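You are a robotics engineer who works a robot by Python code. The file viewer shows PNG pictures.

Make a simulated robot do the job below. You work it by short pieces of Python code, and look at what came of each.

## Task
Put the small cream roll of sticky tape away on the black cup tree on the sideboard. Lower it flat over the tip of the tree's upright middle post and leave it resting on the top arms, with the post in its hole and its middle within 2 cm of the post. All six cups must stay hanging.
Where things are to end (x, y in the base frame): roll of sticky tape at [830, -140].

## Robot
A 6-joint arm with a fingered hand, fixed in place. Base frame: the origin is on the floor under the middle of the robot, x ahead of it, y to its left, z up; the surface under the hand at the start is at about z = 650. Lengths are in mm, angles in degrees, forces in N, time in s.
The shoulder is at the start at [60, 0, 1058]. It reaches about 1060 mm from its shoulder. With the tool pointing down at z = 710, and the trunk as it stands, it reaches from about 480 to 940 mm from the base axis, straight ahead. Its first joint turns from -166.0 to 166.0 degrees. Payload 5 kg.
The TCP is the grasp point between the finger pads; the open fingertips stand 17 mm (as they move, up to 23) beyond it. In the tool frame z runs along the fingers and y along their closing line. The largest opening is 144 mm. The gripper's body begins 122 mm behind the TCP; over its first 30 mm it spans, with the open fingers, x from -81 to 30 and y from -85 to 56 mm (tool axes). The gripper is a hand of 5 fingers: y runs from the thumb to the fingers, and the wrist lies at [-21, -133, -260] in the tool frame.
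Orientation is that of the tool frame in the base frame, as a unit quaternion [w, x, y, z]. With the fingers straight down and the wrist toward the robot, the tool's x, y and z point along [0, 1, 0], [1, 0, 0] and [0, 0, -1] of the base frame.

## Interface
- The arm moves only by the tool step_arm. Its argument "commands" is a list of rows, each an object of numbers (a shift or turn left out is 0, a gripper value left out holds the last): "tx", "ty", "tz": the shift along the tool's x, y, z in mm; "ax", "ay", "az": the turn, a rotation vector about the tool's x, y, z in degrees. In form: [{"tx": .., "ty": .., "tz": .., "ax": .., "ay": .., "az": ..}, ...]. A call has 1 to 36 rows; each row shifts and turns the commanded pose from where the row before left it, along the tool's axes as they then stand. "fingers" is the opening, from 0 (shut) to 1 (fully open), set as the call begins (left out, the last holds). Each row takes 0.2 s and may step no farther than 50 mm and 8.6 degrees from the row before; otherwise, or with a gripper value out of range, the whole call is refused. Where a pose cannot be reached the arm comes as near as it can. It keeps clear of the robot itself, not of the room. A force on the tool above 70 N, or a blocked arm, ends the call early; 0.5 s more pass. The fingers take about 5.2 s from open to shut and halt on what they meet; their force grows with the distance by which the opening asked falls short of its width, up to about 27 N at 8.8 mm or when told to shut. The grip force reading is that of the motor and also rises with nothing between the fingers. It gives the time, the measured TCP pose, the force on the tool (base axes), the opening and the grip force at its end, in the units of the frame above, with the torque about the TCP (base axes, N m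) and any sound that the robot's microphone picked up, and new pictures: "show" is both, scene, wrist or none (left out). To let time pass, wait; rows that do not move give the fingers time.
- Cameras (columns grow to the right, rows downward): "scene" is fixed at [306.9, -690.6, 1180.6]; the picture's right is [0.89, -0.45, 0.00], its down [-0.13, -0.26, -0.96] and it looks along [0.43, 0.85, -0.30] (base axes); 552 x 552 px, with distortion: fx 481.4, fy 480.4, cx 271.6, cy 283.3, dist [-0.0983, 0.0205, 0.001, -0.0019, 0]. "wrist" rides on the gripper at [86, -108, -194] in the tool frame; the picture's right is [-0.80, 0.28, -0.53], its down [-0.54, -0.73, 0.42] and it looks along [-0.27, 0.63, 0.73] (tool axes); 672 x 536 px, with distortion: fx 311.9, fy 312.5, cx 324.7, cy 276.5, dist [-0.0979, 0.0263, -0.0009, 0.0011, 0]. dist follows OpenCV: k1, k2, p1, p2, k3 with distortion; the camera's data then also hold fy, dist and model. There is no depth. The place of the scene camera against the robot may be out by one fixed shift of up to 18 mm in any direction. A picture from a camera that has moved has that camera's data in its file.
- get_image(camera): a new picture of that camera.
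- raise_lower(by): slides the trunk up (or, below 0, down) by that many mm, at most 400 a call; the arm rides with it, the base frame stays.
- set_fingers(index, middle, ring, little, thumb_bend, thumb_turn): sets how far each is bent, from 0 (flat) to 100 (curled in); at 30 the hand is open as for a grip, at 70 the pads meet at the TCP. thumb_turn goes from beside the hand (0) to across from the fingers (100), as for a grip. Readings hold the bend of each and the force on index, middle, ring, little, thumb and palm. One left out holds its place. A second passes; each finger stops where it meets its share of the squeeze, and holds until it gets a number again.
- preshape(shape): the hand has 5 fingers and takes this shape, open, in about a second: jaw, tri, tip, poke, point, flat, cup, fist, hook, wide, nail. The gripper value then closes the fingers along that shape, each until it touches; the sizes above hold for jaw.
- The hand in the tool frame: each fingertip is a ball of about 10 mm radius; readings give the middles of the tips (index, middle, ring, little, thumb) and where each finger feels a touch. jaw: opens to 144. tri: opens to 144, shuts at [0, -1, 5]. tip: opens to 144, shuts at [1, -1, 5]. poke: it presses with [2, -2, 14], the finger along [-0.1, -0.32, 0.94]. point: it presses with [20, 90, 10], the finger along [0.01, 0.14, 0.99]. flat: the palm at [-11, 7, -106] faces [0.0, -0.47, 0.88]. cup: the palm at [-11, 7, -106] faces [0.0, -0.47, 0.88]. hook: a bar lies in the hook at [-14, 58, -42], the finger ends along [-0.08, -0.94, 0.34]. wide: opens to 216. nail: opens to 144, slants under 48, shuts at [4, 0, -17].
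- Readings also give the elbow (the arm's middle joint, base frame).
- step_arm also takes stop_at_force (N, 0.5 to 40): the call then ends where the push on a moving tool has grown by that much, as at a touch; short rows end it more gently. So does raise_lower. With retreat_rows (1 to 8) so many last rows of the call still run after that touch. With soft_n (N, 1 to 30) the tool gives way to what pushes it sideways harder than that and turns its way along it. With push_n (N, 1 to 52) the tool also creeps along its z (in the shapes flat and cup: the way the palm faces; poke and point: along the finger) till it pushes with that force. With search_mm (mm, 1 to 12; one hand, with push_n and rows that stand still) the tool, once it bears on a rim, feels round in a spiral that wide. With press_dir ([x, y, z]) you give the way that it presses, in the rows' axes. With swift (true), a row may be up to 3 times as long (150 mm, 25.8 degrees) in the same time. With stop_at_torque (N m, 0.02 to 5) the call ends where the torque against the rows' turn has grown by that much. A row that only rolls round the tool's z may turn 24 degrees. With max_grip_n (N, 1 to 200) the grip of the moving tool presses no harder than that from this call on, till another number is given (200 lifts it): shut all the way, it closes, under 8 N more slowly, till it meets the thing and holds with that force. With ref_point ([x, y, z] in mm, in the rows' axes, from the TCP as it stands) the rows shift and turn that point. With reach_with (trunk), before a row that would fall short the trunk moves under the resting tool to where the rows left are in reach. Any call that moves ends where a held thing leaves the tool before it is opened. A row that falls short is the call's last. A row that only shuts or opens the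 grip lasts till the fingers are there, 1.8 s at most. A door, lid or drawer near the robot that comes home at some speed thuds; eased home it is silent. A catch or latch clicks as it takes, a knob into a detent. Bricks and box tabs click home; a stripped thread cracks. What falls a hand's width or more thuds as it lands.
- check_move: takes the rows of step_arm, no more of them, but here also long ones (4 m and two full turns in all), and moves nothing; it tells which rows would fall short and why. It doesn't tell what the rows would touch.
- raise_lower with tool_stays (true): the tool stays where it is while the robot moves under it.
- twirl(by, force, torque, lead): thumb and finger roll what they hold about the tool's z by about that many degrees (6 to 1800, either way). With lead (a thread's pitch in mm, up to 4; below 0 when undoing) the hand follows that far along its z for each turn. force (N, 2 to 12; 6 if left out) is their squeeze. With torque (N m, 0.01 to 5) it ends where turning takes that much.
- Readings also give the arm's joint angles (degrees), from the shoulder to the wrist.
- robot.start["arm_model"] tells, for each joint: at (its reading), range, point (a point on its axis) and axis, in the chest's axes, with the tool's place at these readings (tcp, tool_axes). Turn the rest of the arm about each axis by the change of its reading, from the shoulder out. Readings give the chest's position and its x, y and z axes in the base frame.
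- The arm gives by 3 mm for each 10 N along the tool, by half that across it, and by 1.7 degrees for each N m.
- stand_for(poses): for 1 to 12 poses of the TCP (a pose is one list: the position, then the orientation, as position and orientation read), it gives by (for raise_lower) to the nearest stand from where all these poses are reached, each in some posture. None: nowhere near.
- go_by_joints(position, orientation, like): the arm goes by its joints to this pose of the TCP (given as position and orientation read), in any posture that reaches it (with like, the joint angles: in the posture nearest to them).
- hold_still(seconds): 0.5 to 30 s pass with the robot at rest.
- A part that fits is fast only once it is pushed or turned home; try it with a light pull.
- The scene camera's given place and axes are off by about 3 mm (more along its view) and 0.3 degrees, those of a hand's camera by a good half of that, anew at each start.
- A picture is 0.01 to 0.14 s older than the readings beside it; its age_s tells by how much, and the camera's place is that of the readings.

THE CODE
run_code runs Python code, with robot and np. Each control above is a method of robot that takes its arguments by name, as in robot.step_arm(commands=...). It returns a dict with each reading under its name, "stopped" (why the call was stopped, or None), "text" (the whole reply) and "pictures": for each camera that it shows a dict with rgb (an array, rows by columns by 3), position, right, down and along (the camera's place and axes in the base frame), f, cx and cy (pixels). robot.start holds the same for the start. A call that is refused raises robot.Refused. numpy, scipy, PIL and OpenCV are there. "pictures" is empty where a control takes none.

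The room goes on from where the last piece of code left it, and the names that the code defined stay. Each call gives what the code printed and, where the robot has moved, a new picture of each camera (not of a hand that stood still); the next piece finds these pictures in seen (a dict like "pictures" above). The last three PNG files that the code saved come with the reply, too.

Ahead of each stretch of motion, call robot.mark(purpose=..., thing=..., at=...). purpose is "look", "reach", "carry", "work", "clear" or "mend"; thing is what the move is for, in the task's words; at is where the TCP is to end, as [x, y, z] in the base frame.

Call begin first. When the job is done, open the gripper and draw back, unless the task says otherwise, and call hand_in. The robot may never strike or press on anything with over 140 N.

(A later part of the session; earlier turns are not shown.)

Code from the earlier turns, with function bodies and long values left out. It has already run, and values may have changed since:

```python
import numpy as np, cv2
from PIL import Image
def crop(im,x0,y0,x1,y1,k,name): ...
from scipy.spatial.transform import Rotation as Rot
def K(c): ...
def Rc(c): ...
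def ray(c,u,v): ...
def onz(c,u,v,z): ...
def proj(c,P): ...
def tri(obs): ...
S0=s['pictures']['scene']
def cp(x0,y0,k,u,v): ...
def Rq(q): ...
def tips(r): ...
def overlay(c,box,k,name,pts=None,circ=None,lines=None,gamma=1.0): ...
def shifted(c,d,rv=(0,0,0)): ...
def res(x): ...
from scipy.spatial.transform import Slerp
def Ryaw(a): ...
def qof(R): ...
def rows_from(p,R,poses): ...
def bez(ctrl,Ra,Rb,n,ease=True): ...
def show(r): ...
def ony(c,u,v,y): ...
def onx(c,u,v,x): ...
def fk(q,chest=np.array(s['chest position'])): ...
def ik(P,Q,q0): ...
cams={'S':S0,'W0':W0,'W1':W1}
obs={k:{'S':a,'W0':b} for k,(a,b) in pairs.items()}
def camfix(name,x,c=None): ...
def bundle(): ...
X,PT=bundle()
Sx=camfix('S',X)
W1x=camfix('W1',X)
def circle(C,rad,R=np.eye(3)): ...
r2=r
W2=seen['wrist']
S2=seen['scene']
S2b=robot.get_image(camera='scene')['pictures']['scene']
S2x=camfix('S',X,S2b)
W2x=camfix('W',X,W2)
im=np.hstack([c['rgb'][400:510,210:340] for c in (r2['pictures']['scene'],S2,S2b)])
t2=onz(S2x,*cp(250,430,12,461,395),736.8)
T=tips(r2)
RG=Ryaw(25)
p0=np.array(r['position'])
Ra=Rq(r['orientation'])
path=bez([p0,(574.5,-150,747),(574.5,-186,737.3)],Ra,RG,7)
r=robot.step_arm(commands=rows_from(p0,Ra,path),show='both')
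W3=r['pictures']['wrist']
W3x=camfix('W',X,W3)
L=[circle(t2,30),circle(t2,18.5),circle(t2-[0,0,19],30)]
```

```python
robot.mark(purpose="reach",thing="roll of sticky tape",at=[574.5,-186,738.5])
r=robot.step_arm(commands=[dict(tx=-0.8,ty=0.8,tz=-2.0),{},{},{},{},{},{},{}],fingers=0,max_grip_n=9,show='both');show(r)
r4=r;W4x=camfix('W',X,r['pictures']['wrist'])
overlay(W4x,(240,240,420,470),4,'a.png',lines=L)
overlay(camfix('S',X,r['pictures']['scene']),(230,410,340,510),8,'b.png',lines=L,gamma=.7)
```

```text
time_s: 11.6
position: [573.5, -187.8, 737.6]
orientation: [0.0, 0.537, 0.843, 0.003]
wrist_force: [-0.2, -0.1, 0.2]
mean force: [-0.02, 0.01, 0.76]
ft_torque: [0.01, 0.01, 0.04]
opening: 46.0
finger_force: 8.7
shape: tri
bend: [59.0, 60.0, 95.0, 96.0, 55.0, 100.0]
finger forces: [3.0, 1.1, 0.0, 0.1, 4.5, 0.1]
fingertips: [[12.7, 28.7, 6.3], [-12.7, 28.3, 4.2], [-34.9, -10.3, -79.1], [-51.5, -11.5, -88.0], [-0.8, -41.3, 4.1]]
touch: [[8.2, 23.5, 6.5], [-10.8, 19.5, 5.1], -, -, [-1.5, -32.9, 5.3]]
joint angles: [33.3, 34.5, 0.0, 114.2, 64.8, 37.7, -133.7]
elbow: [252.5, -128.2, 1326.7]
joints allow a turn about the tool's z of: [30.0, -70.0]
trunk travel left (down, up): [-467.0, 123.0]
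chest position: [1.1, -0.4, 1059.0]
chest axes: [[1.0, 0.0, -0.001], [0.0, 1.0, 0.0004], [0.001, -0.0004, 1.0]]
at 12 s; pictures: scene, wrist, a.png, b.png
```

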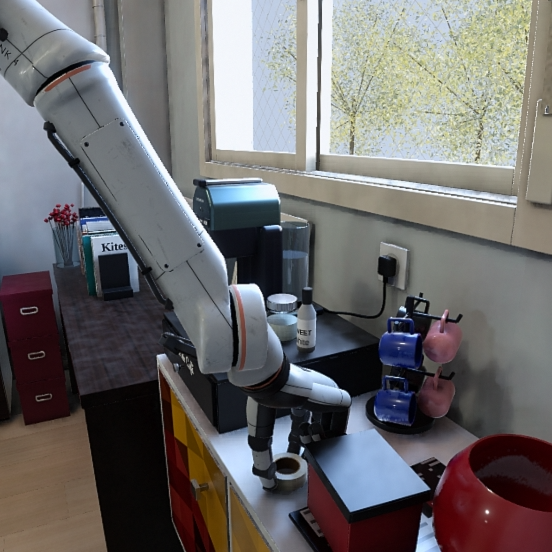

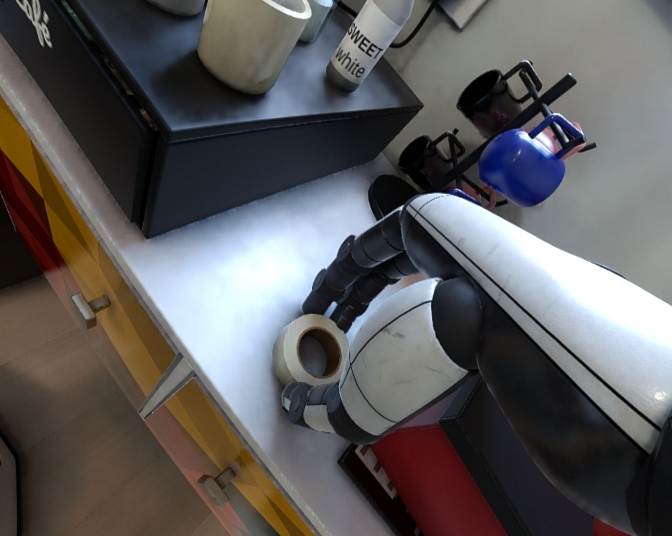

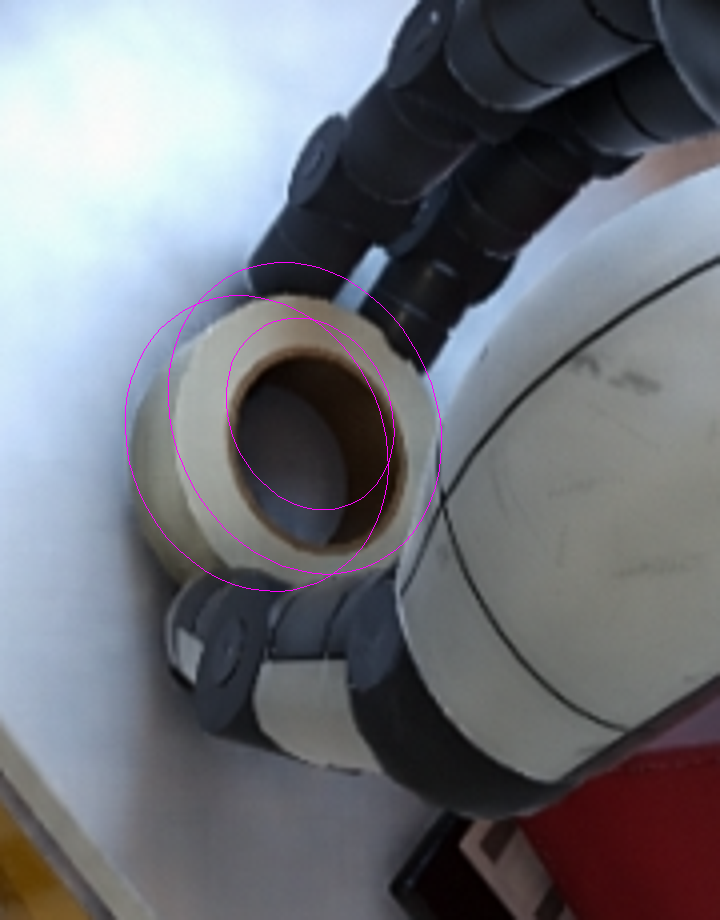

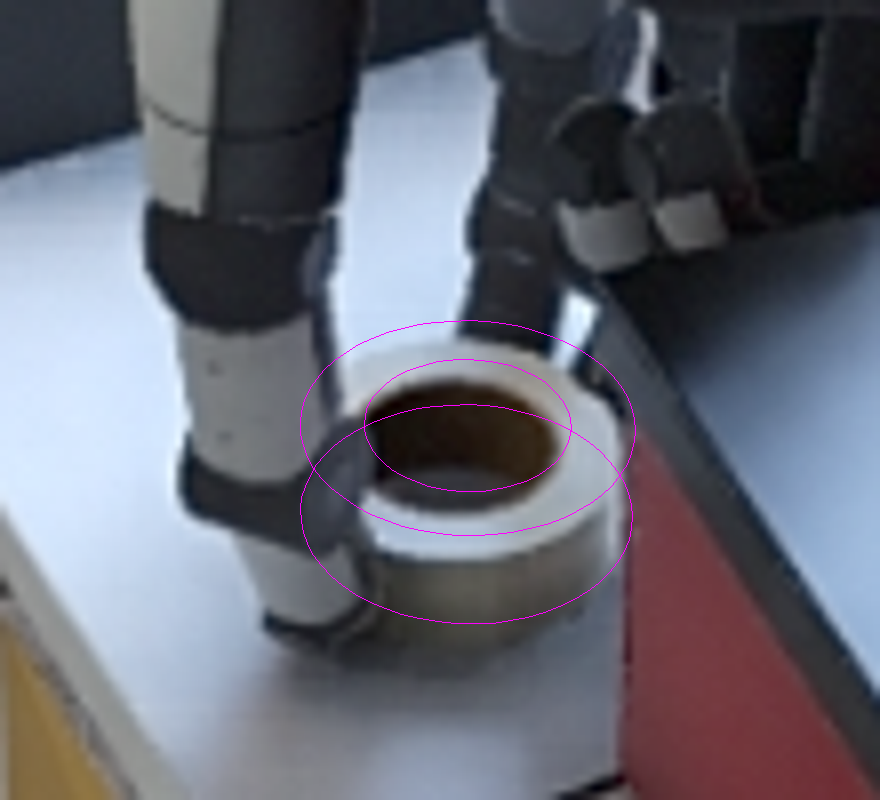

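```python
t4=onz(W4x,*cp(240,240,4,318,450),737);R4=Rq(r4['orientation'])
off=R4.T@(t4-r4['position']);print(t4,off)
p=PT['post']
LP=[circle(p,6),circle(p-[0,0,28],6),np.array([p-[0,0,28],PT['pink tip']]),np.array([p-[0,0,28],PT['black tip']])]
overlay(W2x,(490,60,630,220),6,'a.png',lines=LP,gamma=.6)
overlay(W4x,(470,40,610,200),6,'b.png',lines=LP,gamma=.6)
overlay(camfix('S',X,r['pictures']['scene']),(375,280,475,360),9,'c.png',lines=LP,gamma=.6)
for uv in ((1030,492),(800,432),(410,345)): print('sill bottom',onx(Sx,*cp(0,0,2,*uv),935))
print(onx(W1x,665,188,935),tri([(Sx,*cp(0,0,2,1023,490)),(W1x,664,187)]))
```

```text
[ 570.5 -192.5  737. ] [-3.  -4.7  0.6]
sill bottom [ 935.  -234.8 1028.7]
sill bottom [ 935.    27.3 1034.6]
sill bottom [ 935.  1181.4 1042.8]
[ 935.  -300.6 1029. ] (array([ 879.2, -269.9, 1035. ]), [np.float64(7.527377342822707), np.float64(7.527377342822879)])
at 12 s; pictures: a.png, b.png, c.png
```

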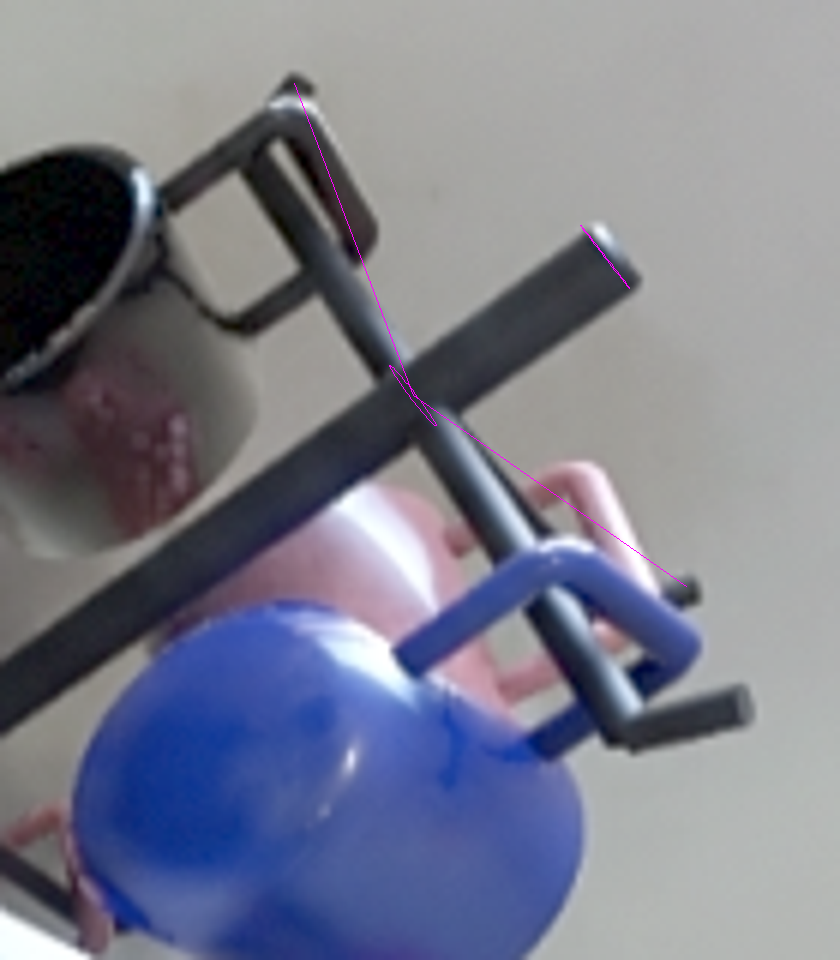

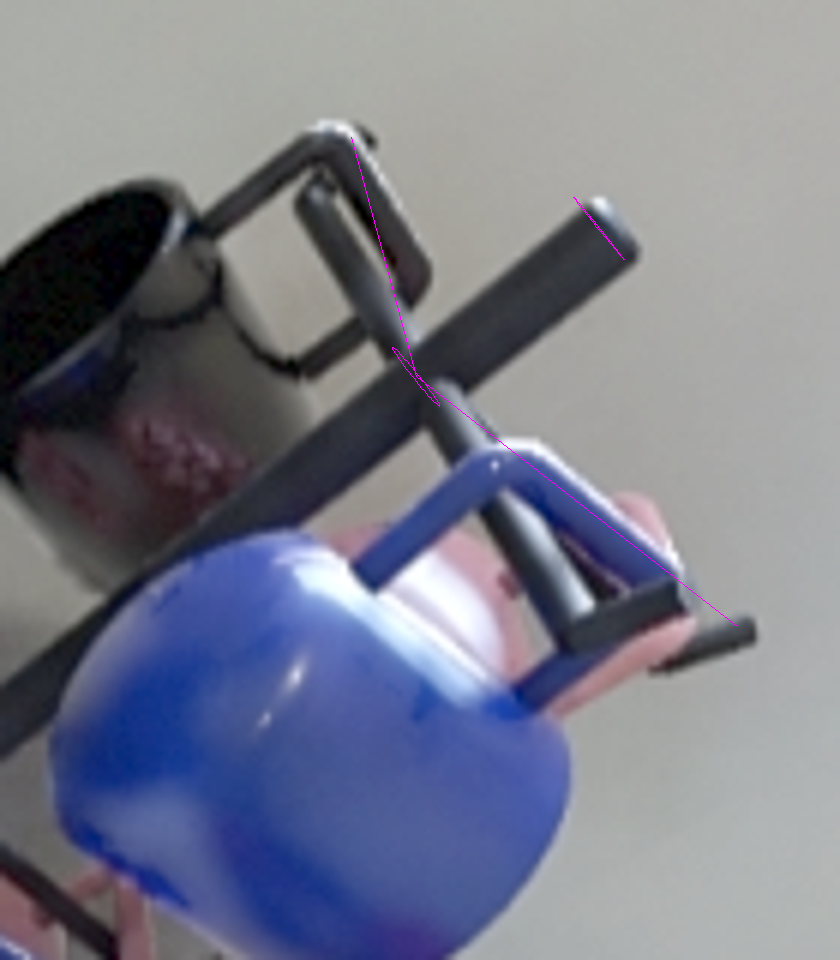

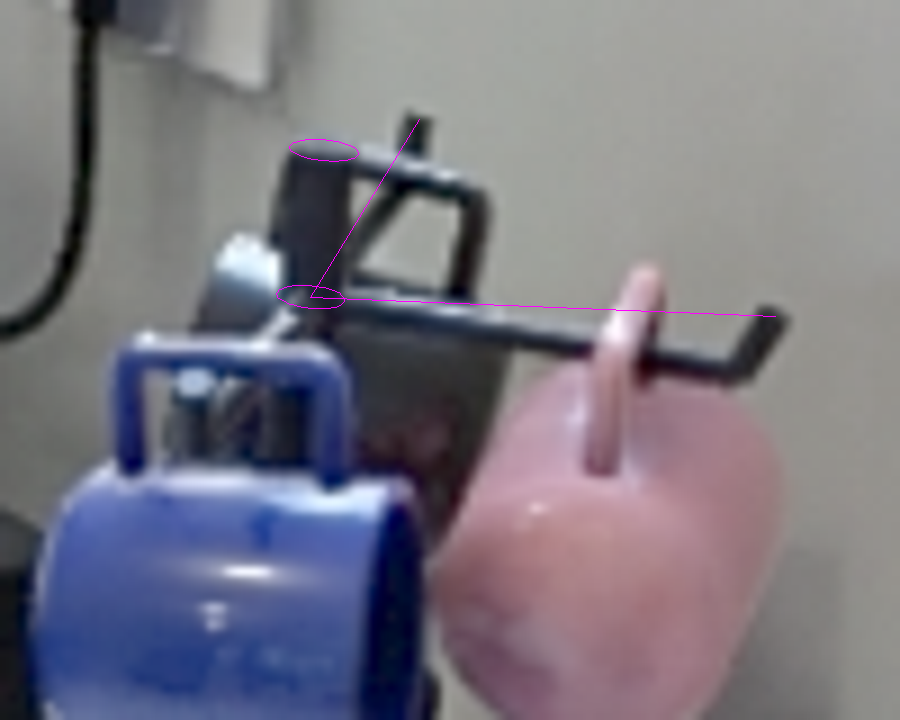

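```python
cams.update(W2=W2,W4=r4['pictures']['wrist'])
s9=lambda u,v:cp(375,280,9,u,v);w1=lambda u,v:cp(405,115,8,u,v);w2=lambda u,v:cp(490,60,6,u,v);w4=lambda u,v:cp(470,40,6,u,v)
obs['post'].update(W2=w2(619,251),W4=w4(619,224))
obs['pink tip'].update(W2=w2(699,587),W4=w4(753,628))
obs['black tip'].update(W2=w2(303,80))
obs['blue tip']={'S':s9(195,382),'W2':w2(744,703),'W4':w4(680,597)}
obs['blueA']={'S':s9(128,352),'W2':w2(555,555),'W4':w4(503,455)}
obs['blueB']={'S':s9(335,360),'W2':w2(688,648)}
obs['blackA']={'W1':w1(515,195),'W2':w2(290,110),'W4':w4(330,135)}
obs['blackB']={'S':s9(478,198),'W1':w1(625,318),'W2':w2(365,240),'W4':w4(420,275)}
obs['pinkA']={'S':s9(648,275),'W1':w1(865,590),'W2':w2(580,470)}
obs['pinkB']={'S':s9(612,335),'W1':w1(912,770)}
obs['junc']={'W1':w1(628,533),'W2':w2(415,396),'W4':w4(425,375),'S':s9(312,293)}
X,PT=bundle()
p=PT['post']
for n in ['tape','post','junc','pink tip','black tip','blue tip','blueA','blueB','blackA','blackB','pinkA','pinkB']:
    d=PT[n]-p;print(n,PT[n],round(np.hypot(*d[:2]),1),round(np.degrees(np.arctan2(d[1],d[0]))))
```

```text
[-5.52, 2.78, 2.93, -0.0, 0.17, 0.23, 0.03, -0.98, 0.65, -0.07, 0.02, -0.2] rms 0.7581768357521266 max 4.3152562641457735
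tape [ 574.8 -115.7  737.3] 248.0 174
post [ 821.6 -140.   937.5] 0.0 0
junc [ 822.9 -139.6  908.6] 1.3 16
pink tip [ 866.2 -206.7  920.4] 80.3 -56
black tip [888.1 -95.4 919.3] 80.1 34
blue tip [ 755.8 -185.1  920. ] 79.8 -146
blueA [ 765.7 -157.1  913.5] 58.4 -163
blueB [ 785.7 -185.3  917.9] 57.8 -128
blackA [860.4 -95.7 916.8] 58.9 49
blackB [ 877.9 -123.1  913.2] 58.8 17
pinkA [ 866.6 -177.   917.1] 58.3 -39
pinkB [ 839.  -195.9  913.6] 58.6 -73
at 12 s; pictures: none, as the robot has not moved
```

```python
RP=Ryaw(-5)
goal=np.array([824.5,-144.5])
tcp=goal-(RP@np.array([-2,-5,0]))[:2];print(tcp)
p0=np.array(r['position']);Ra=Rq(r['orientation'])
path=bez([p0,(572,-180,940),(610,-160,1020),(800,-145,1015),(tcp[0],tcp[1],972)],Ra,RP,20)
sl=Slerp([0,1],Rot.from_matrix([Ra,RP]))
path=[(P,sl((1-np.cos(np.pi*np.clip((i-3)/14,0,1)))/2).as_matrix()) for i,(P,Q) in enumerate(path)]
for P,Q in path:print(P)
assert all(P[2]>965 for P,Q in path if P[0]>680)
rows=rows_from(p0,Ra,path)
c=robot.check_move(commands=rows)['text'];print(c)
assert c.startswith('every row')
robot.mark(purpose="carry",thing="roll of sticky tape",at=[float(tcp[0]),float(tcp[1]),929.5])
r=robot.step_arm(commands=rows,show='both');show(r);r5=r
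```

```text
[ 829.7 -142.9]
[ 573.5 -187.5  746.3]
[ 573.5 -186.9  758.9]
[ 573.8 -186.1  775.1]
[ 574.6 -185.   794.8]
[ 576.2 -183.6  817.6]
[ 579.2 -181.7  842.9]
[ 584.4 -179.3  870.2]
[ 592.9 -176.2  898.5]
[ 606.  -172.5  926.2]
[ 624.5 -168.3  951.2]
[ 648.2 -163.8  971.4]
[ 675.3 -159.5  985.5]
[ 703.4 -155.6  993.9]
[ 730.9 -152.3  997.7]
[ 756.3 -149.5  997.9]
[ 778.9 -147.2  995.4]
[ 798.  -145.5  990.9]
[ 813.1 -144.2  985. ]
[ 823.7 -143.4  978.3]
[ 829.7 -142.9  972. ]
every row is in reach
fingertips at the last pose, as now bent (base frame): [[861.0, -131.0, 966.0], [858.0, -157.0, 967.0], [818.0, -175.0, 1051.0], [815.0, -192.0, 1060.0], [790.0, -138.0, 968.0]]
time_s: 16.1
position: [832.2, -140.9, 972.1]
orientation: [-0.001, 0.736, 0.677, -0.003]
wrist_force: [-0.1, 0.1, 0.3]
ft_torque: [0.0, -0.02, 0.01]
opening: 44.0
finger_force: 9.0
shape: tri
bend: [59.0, 60.0, 100.0, 100.0, 55.0, 100.0]
finger forces: [5.8, 3.8, 0.0, 0.0, 9.4, 0.0]
fingertips: [[12.7, 28.7, 6.3], [-12.7, 28.3, 4.2], [-35.1, -6.0, -92.8], [-51.9, -8.1, -99.5], [0.6, -40.0, 5.0]]
touch: [[8.0, 22.8, 6.2], [-11.0, 19.6, 4.9], -, -, [-2.5, -31.2, 3.5]]
joint angles: [13.3, 38.0, 0.0, 68.5, -3.0, 43.2, -24.6]
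elbow: [302.2, -56.5, 1312.0]
joints allow a turn about the tool's z of: [80.0, -50.0]
trunk travel left (down, up): [-467.0, 123.0]
chest position: [2.0, 0.1, 1059.3]
chest axes: [[1.0, 0.0, -0.0016], [0.0, 1.0, 0.0], [0.0016, 0.0, 1.0]]
at 16 s; pictures: scene, wrist
```

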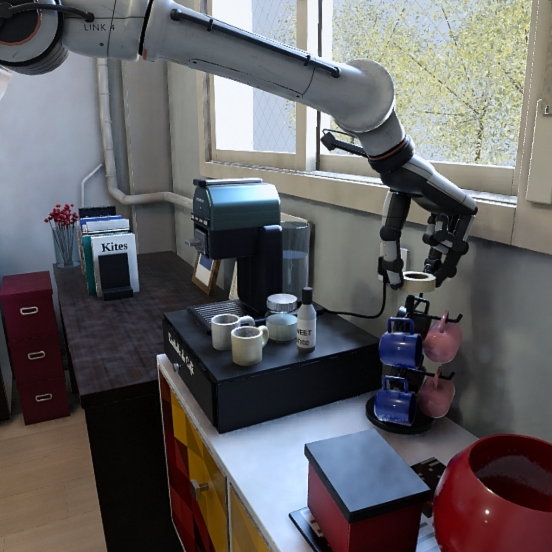

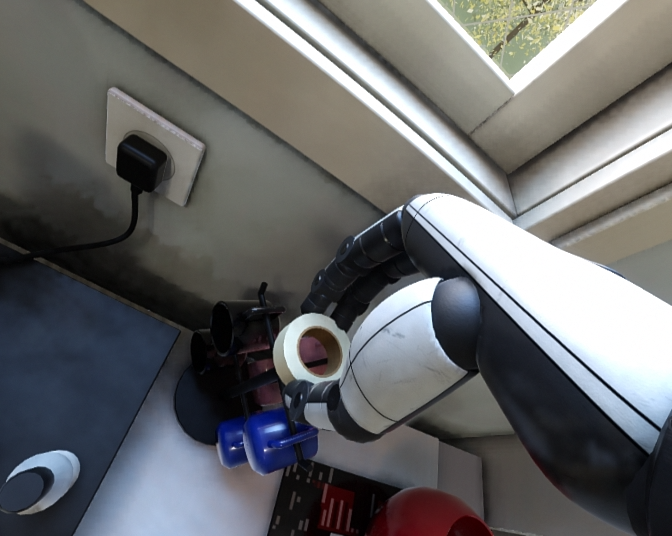

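```python
W5=seen['wrist'];S5=seen['scene'];W5x=camfix('W',X,W5);S5x=camfix('S',X,S5)
R5=Rq(r5['orientation']);t5=np.array(r5['position'])+R5@np.array([-3,-4.7,0])
p=PT['post']
LP=[circle(p,6),circle(p-[0,0,28],6),np.array([p,p-[0,0,200]]),circle(t5,30),circle(t5,18.5),circle(t5-[0,0,18.5],30)]
pts=[PT[n] for n in ['pink tip','black tip','blue tip','blueA','blueB','blackA','blackB','pinkA','pinkB']]
print(t5)
overlay(W5x,(220,270,370,480),5,'a.png',lines=LP,pts=pts,gamma=.5)
overlay(S5x,(370,245,475,345),10,'b.png',lines=LP,gamma=.6)
overlay(S5x,(385,255,450,320),14,'c.png',gamma=.7)
```

```text
[ 827.3 -143.5  972.1]
at 16 s; pictures: a.png, b.png, c.png
```

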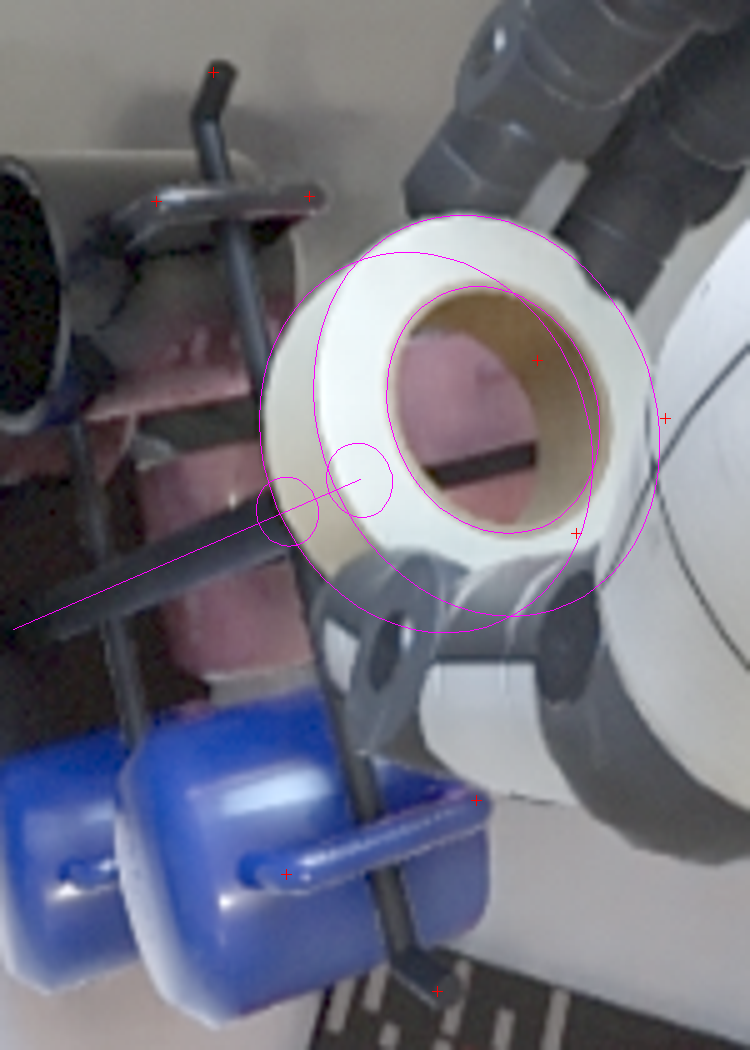

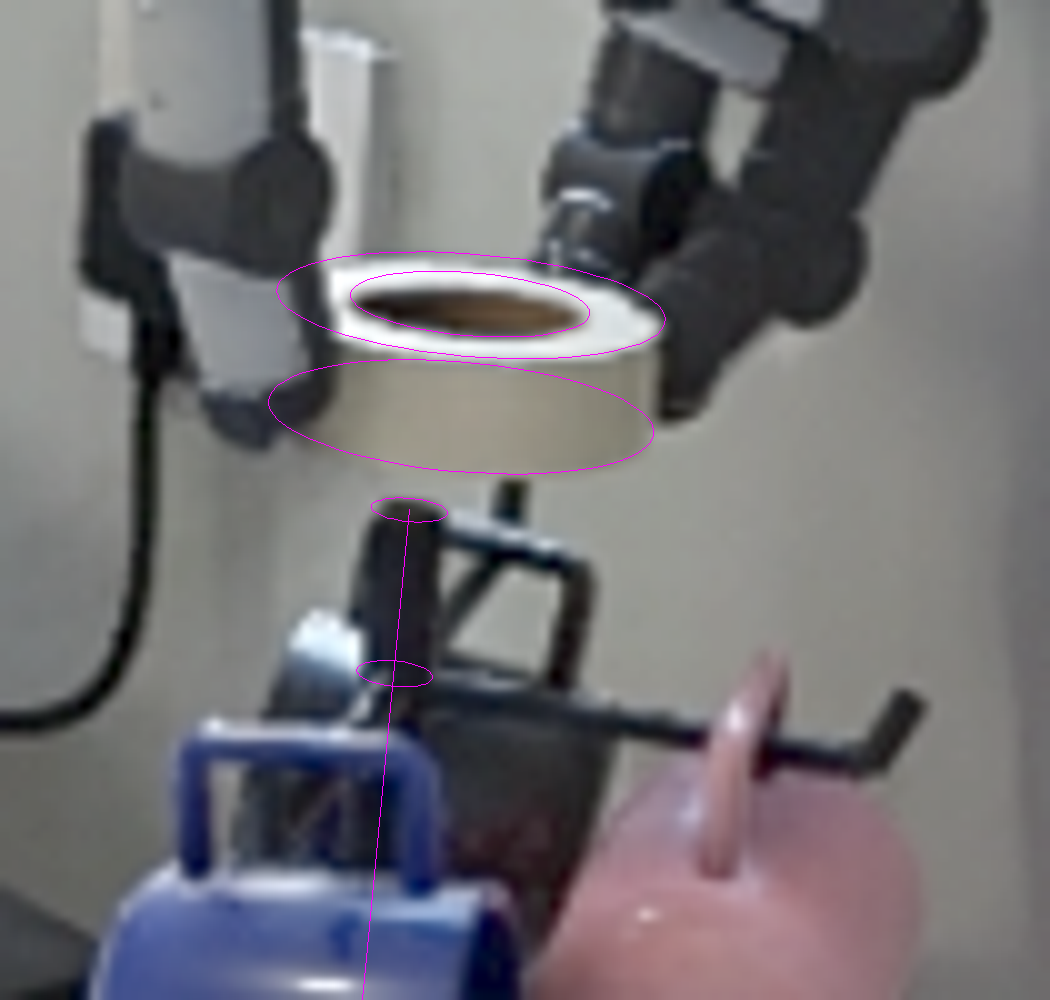

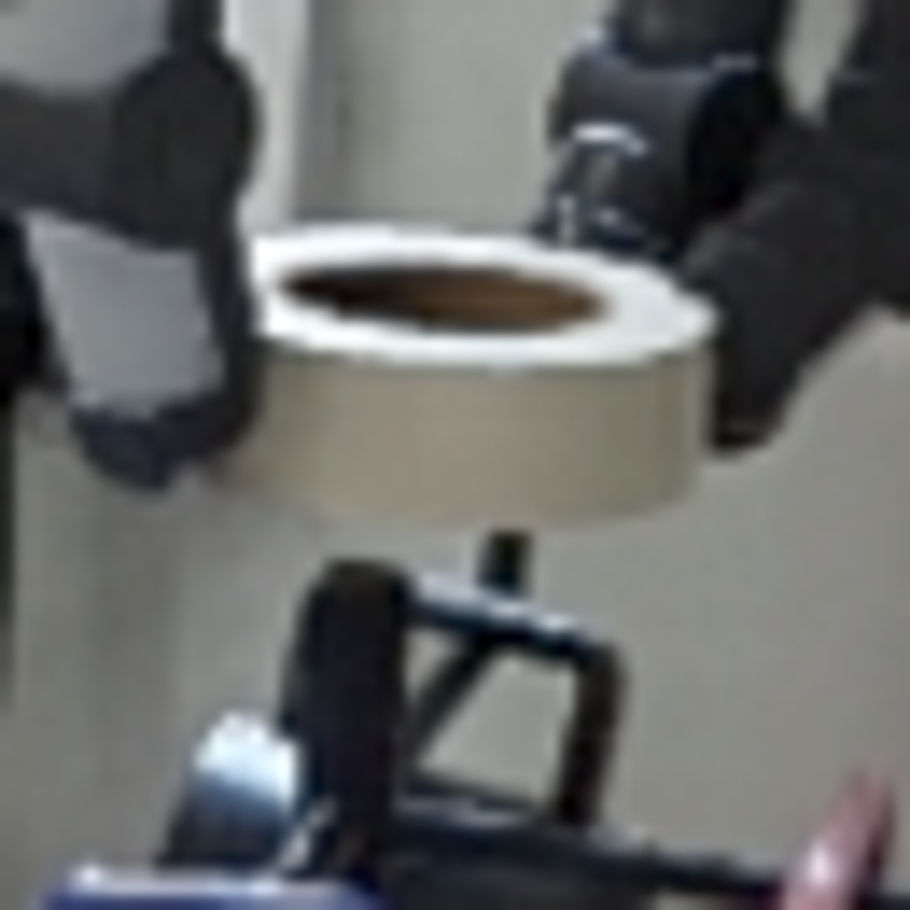

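```python
p0=np.array(r['position']);Ra=Rq(r['orientation'])
dz=np.cumsum([3,5,5,5,5,5,4,3,2,1.5,1.2,1,.8,.7,.7,.7,.7,.7])
path=[(p0+np.array([-2*min(1,d/13),-0.3*min(1,d/13),-d]),Ra) for d in dz]
print(path[-1][0])
robot.mark(purpose="carry",thing="roll of sticky tape",at=[830,-141.3,929.5])
r=robot.step_arm(commands=rows_from(p0,Ra,path),stop_at_force=2.0,show='both');show(r);r6=r
W6x=camfix('W',X,r['pictures']['wrist']);S6x=camfix('S',X,r['pictures']['scene'])
overlay(W6x,(230,240,400,490),4,'a.png',gamma=.6)
overlay(S6x,(370,260,475,360),10,'b.png',gamma=.6)
```

```text
[ 830.2 -141.2  927.1]
time_s: 20.2
position: [828.4, -141.6, 930.7]
orientation: [-0.001, 0.736, 0.677, -0.002]
wrist_force: [0.2, 0.2, 1.2]
ft_torque: [-0.02, -0.05, 0.02]
opening: 44.4
finger_force: 9.2
shape: tri
bend: [59.0, 61.0, 100.0, 100.0, 55.0, 100.0]
finger forces: [6.2, 4.2, 0.0, 0.0, 9.5, 0.1]
fingertips: [[13.4, 27.9, 5.8], [-12.7, 28.3, 4.2], [-35.1, -6.0, -92.8], [-51.9, -8.1, -99.5], [0.6, -40.0, 5.0]]
touch: [[6.9, 22.7, 5.3], [-11.4, 19.8, 4.9], -, -, [-1.1, -30.7, 3.9]]
joint angles: [13.4, 39.4, 0.0, 72.1, -0.1, 37.3, -24.5]
elbow: [306.1, -57.8, 1305.1]
joints allow a turn about the tool's z of: [80.0, -50.0]
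trunk travel left (down, up): [-467.0, 123.0]
chest position: [2.0, -0.0, 1059.2]
chest axes: [[1.0, 0.0, -0.0016], [0.0, 1.0, 0.0001], [0.0016, -0.0001, 1.0]]
stopped in row 18: the force on the tool changed by as much as was asked; the commanded pose now lies on the row's line, as far along as the tool got
at 20 s; pictures: scene, wrist, a.png, b.png
```

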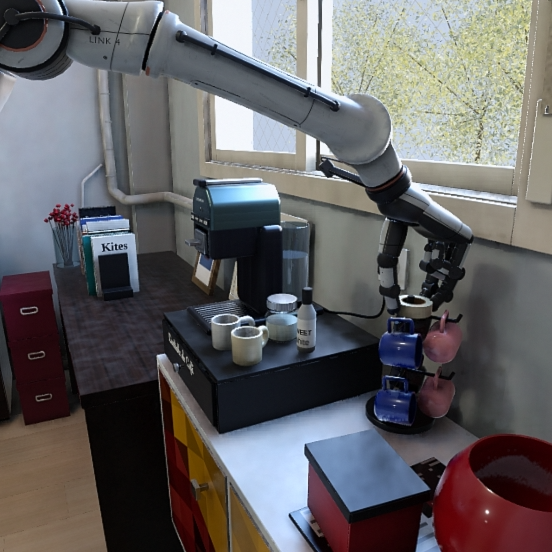

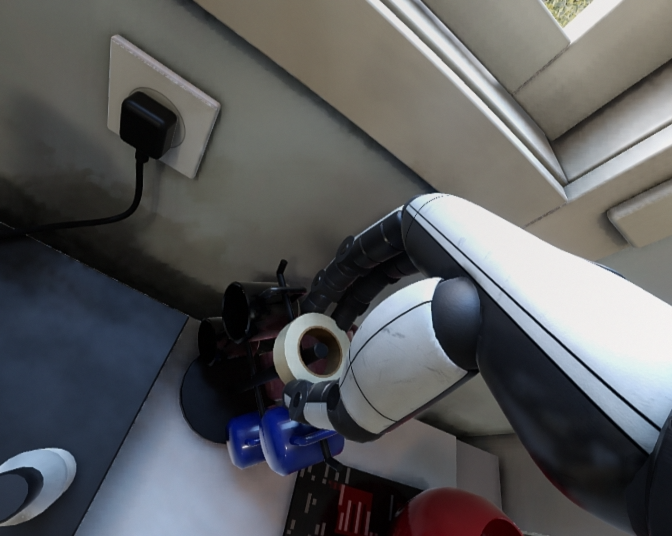

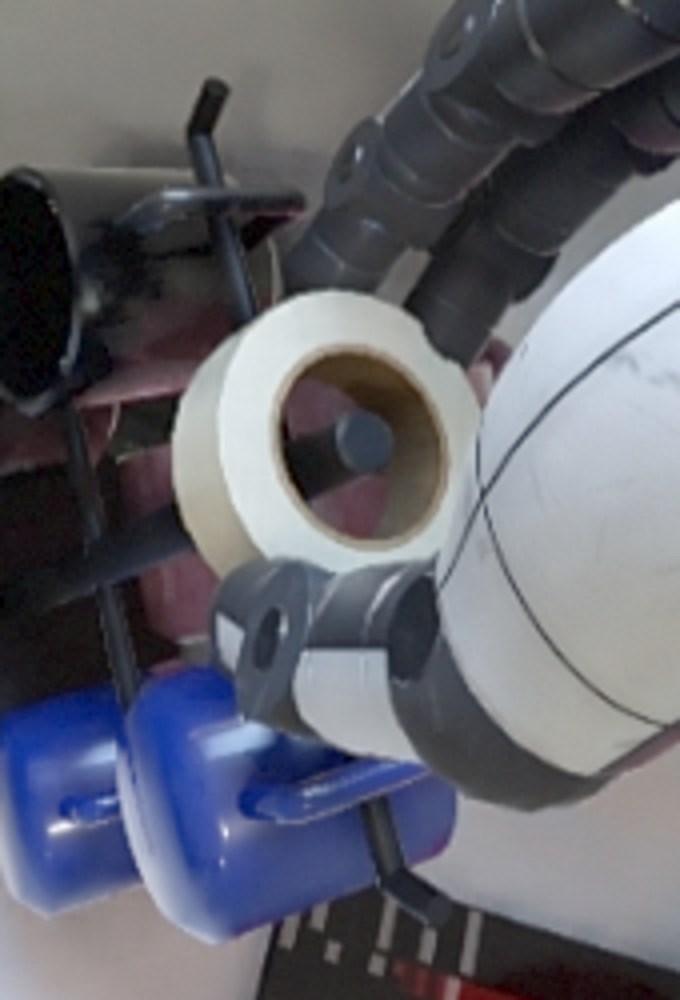

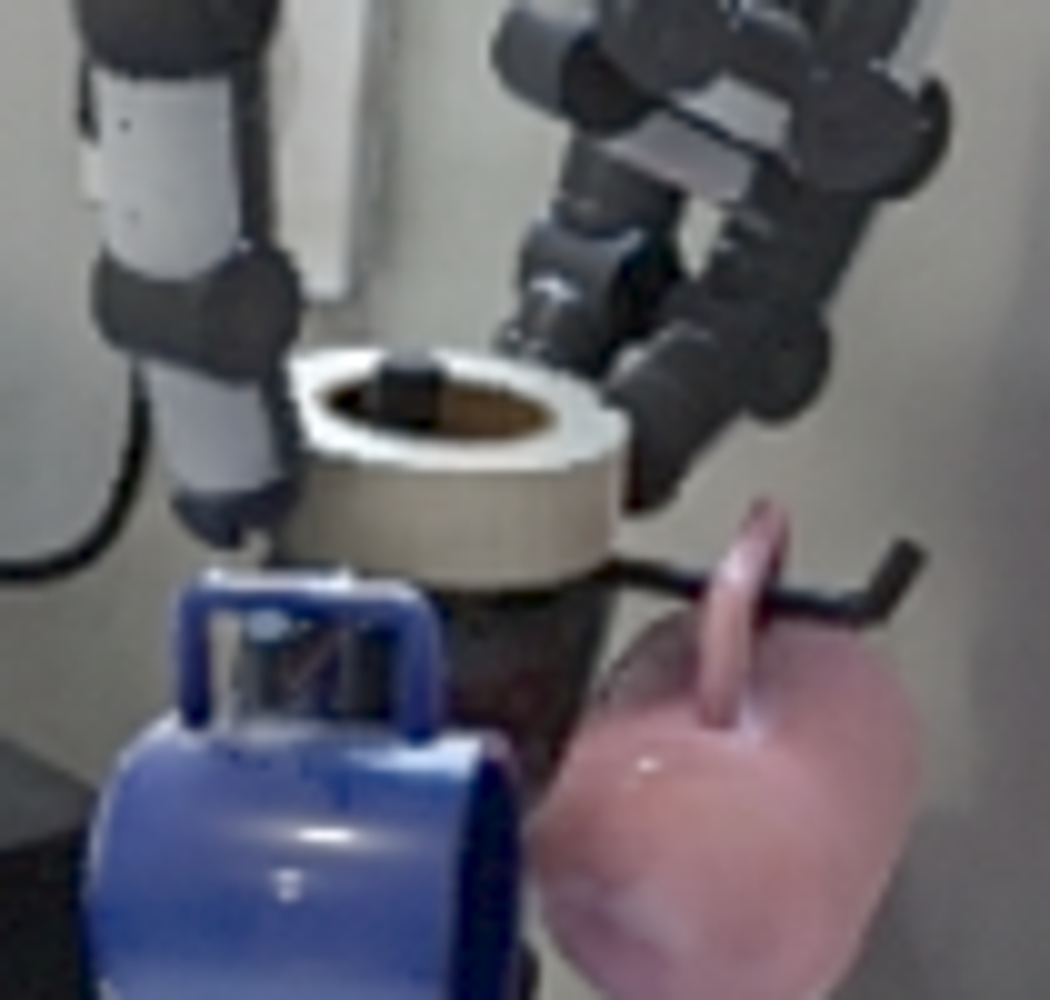

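```python
robot.mark(purpose="clear",thing="roll of sticky tape",at=[690,-150,1040])
r=robot.step_arm(commands=[{}],fingers=0.51,show='both');show(r);r7=r
overlay(camfix('W',X,r['pictures']['wrist']),(230,240,400,490),4,'a.png',gamma=.6)
if r['stopped'] is None and max(r['finger forces'])<0.5 and r['opening']>69:
    p0=np.array(r['position']);Ra=Rq(r['orientation'])
    path=bez([p0,p0+[-5,0,55],p0+[5,0,100],(790,-145,1040),(690,-150,1040)],Ra,Ra,12)
    print(np.array([P for P,Q in path]))
    r=robot.step_arm(commands=rows_from(p0,Ra,path),show='both');show(r)
    overlay(camfix('S',X,r['pictures']['scene']),(350,270,490,450),6,'b.png',gamma=.7)
```

```text
time_s: 21.7
position: [828.3, -141.7, 930.5]
orientation: [-0.002, 0.736, 0.677, -0.002]
wrist_force: [0.2, 0.1, 0.4]
mean force: [0.15, 0.16, 0.33]
ft_torque: [-0.02, 0.01, 0.0]
opening: 73.5
finger_force: 0.0
shape: tri
bend: [50.0, 50.0, 95.0, 97.0, 49.0, 100.0]
finger forces: [0.0, 0.0, 0.1, 0.0, 0.0, 0.0]
fingertips: [[11.5, 47.0, 5.5], [-13.4, 46.1, 4.6], [-35.5, -10.3, -79.0], [-51.0, -11.9, -88.5], [-0.1, -48.9, 4.0]]
joint angles: [13.4, 39.5, 0.0, 72.1, -0.2, 37.3, -24.5]
elbow: [306.1, -57.8, 1305.1]
joints allow a turn about the tool's z of: [80.0, -50.0]
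trunk travel left (down, up): [-467.0, 123.0]
chest position: [2.1, -0.0, 1059.3]
chest axes: [[1.0, 0.0, -0.0017], [0.0, 1.0, 0.0001], [0.0017, -0.0001, 1.0]]
[[ 827.7 -141.7  938.4]
 [ 827.  -141.7  951.3]
 [ 826.  -141.8  968.6]
 [ 823.4 -142.   989.4]
 [ 814.7 -142.7 1011.1]
 [ 795.8 -144.1 1026.7]
 [ 772.2 -145.5 1034.4]
 [ 749.  -146.9 1037.8]
 [ 728.1 -148.  1039.3]
 [ 710.8 -148.9 1039.8]
 [ 697.9 -149.6 1040. ]
 [ 690.  -150.  1040. ]]
time_s: 24.5
position: [691.3, -148.6, 1039.3]
orientation: [0.0, 0.736, 0.677, -0.001]
wrist_force: [0.2, 0.1, 0.2]
ft_torque: [-0.01, -0.01, 0.02]
opening: 73.5
finger_force: 0.1
shape: tri
bend: [49.0, 50.0, 95.0, 96.0, 49.0, 100.0]
finger forces: [0.0, 0.0, 0.0, 0.0, 0.0, 0.0]
fingertips: [[11.5, 47.0, 5.5], [-13.4, 46.1, 4.6], [-35.5, -10.3, -79.0], [-52.3, -11.7, -87.6], [-0.1, -48.9, 4.0]]
joint angles: [17.7, 13.1, 0.0, 95.5, 2.3, 41.4, -31.6]
elbow: [173.4, -36.5, 1395.8]
joints allow a turn about the tool's z of: [130.0, -100.0]
trunk travel left (down, up): [-467.0, 123.0]
chest position: [1.3, 0.2, 1056.7]
chest axes: [[1.0, 0.0, -0.001], [0.0, 1.0, 0.0], [0.001, 0.0, 1.0]]
at 25 s; pictures: scene, wrist, a.png, b.png
```

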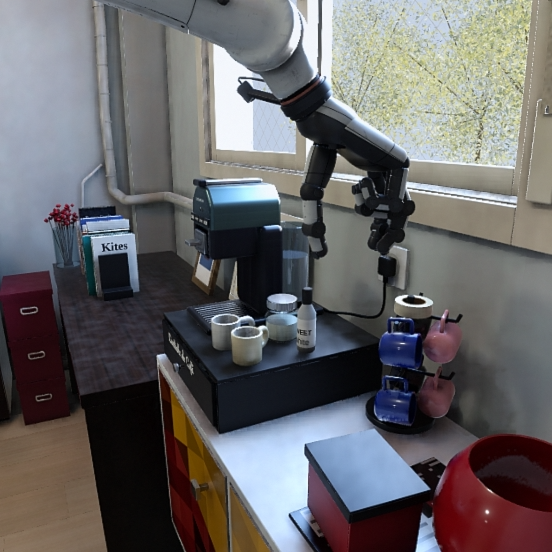

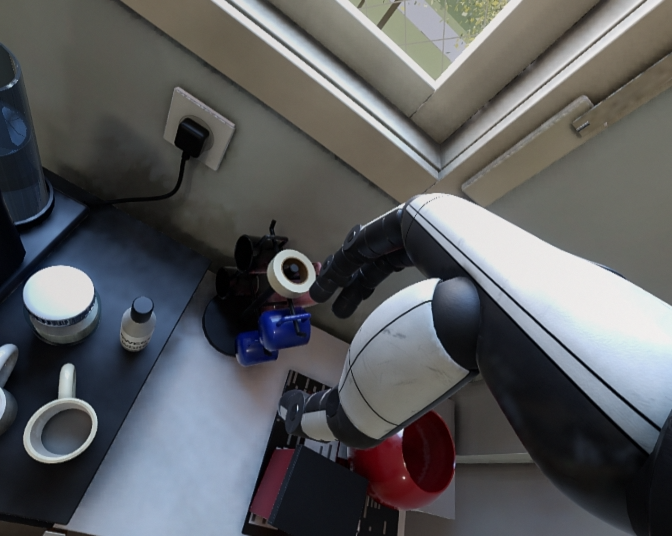

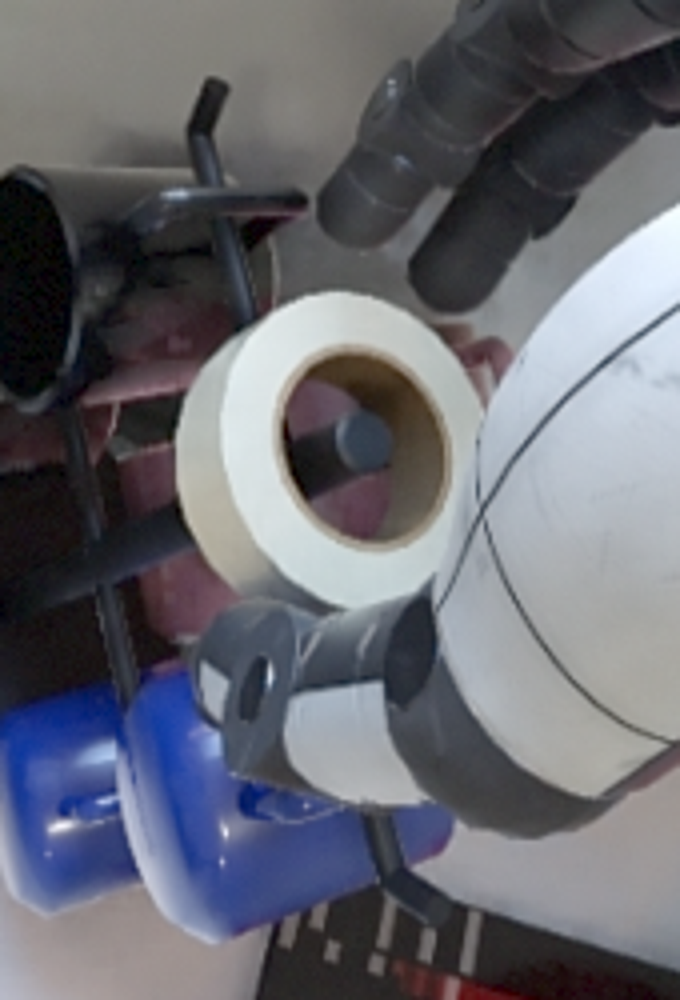

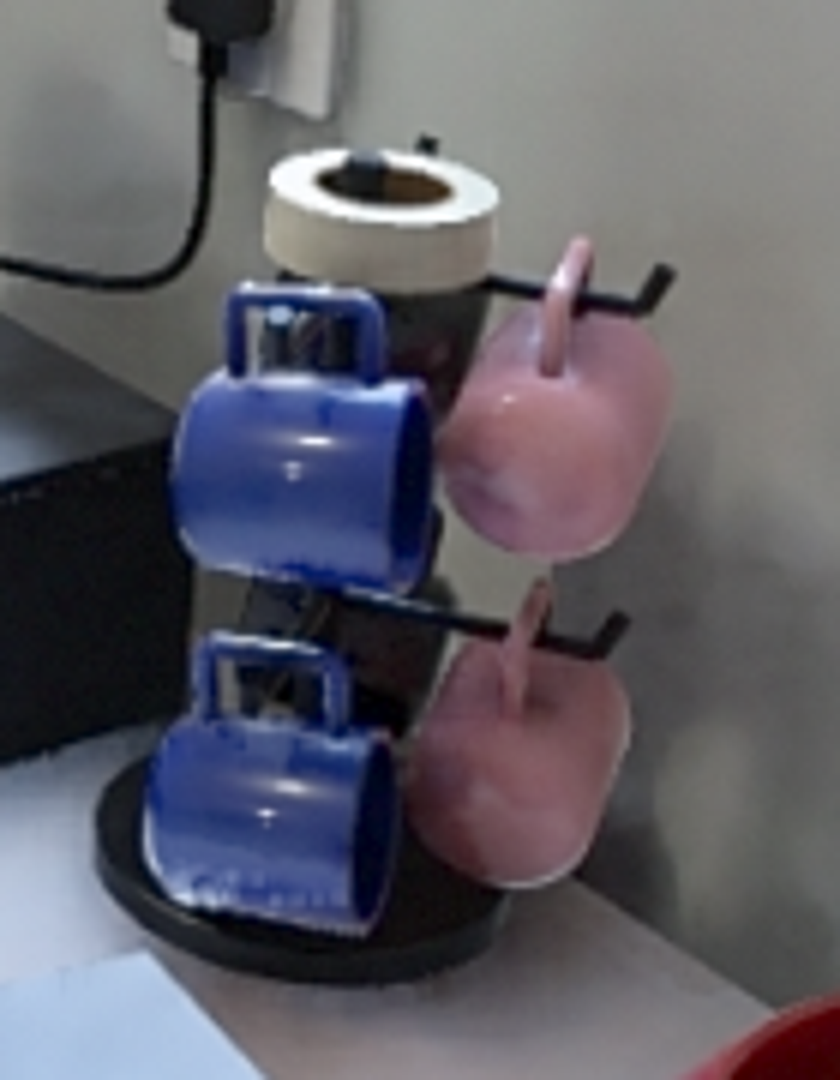

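```python
S8=robot.get_image(camera='scene')['pictures']['scene'];W8=robot.get_image(camera='wrist')['pictures']['wrist']
S8x=camfix('S',X,S8);W8x=camfix('W',X,W8);W7x=camfix('W',X,r7['pictures']['wrist'])
tf,e=tri([(S8x,*cp(350,270,6,385,185)),(W7x,*cp(230,240,4,365,448))]);pf,e2=tri([(S8x,*cp(350,270,6,366,162)),(W7x,*cp(230,240,4,363,440))])
print(tf,e,pf,e2,np.linalg.norm((tf-pf)[:2]))
overlay(W8x,(195,205,345,375),6,'a.png',lines=[circle(tf,30)],gamma=.55)
Image.fromarray(np.hstack([S0['rgb'],S8['rgb'],np.clip(3*np.abs(S0['rgb'].astype(int)-S8['rgb']),0,255).astype(np.uint8)])).save('b.png')
```

```text
[ 824.3 -145.1  930.1] [np.float64(0.27538118309396237), np.float64(0.27538118309403414)] [ 821.9 -140.7  936.1] [np.float64(0.5326352969353114), np.float64(0.5326352969348962)] 5.033657993299941
at 25 s; pictures: a.png, b.png
```

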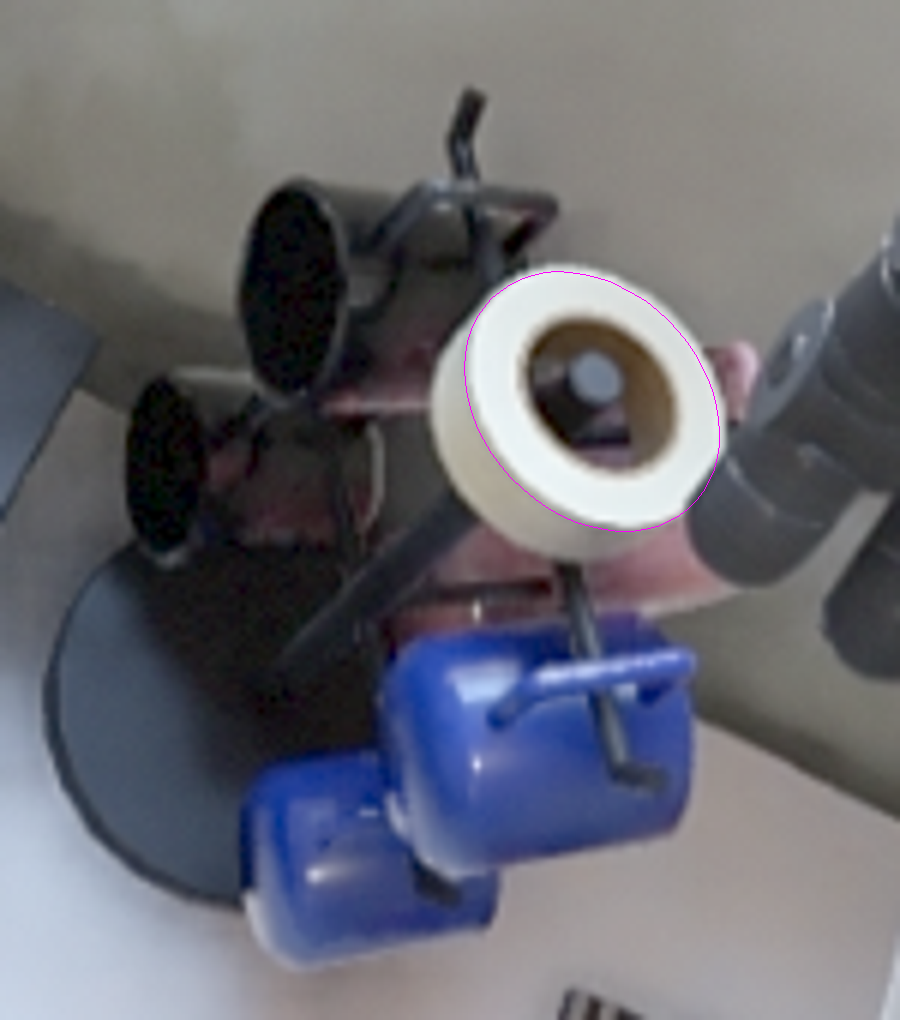

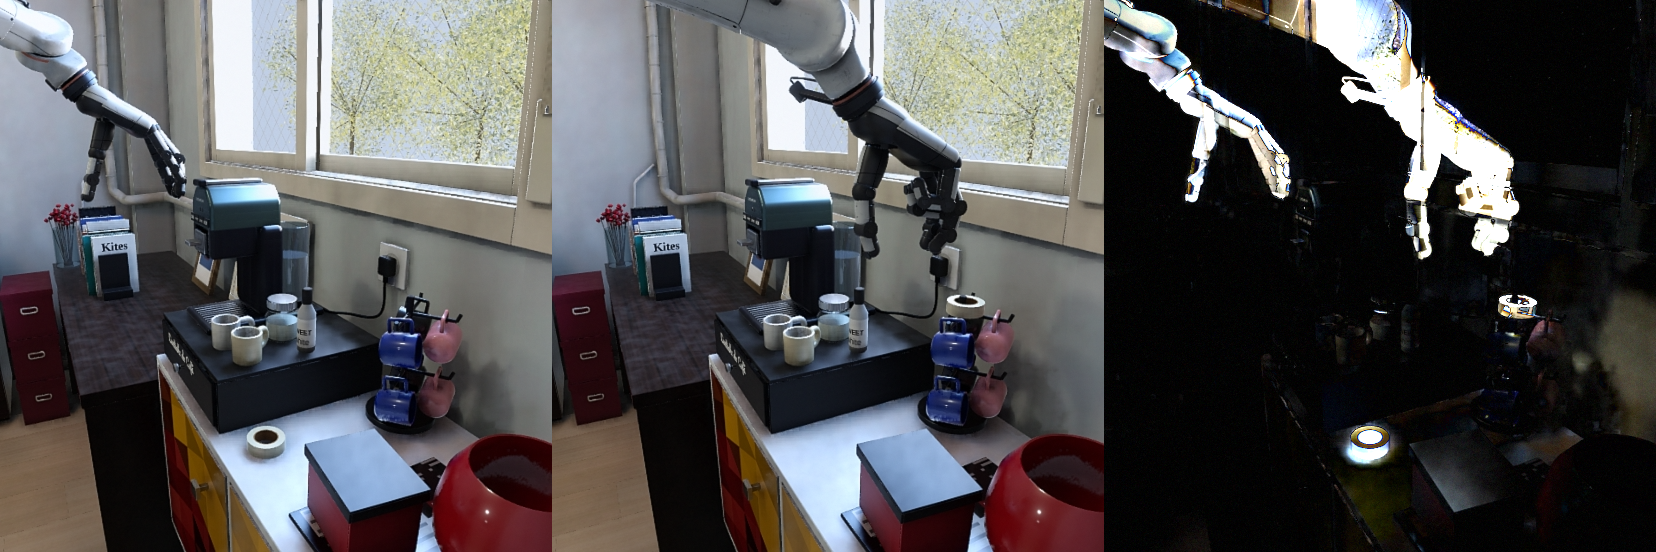

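Request:
hand_in()

```text
Handed in.
```

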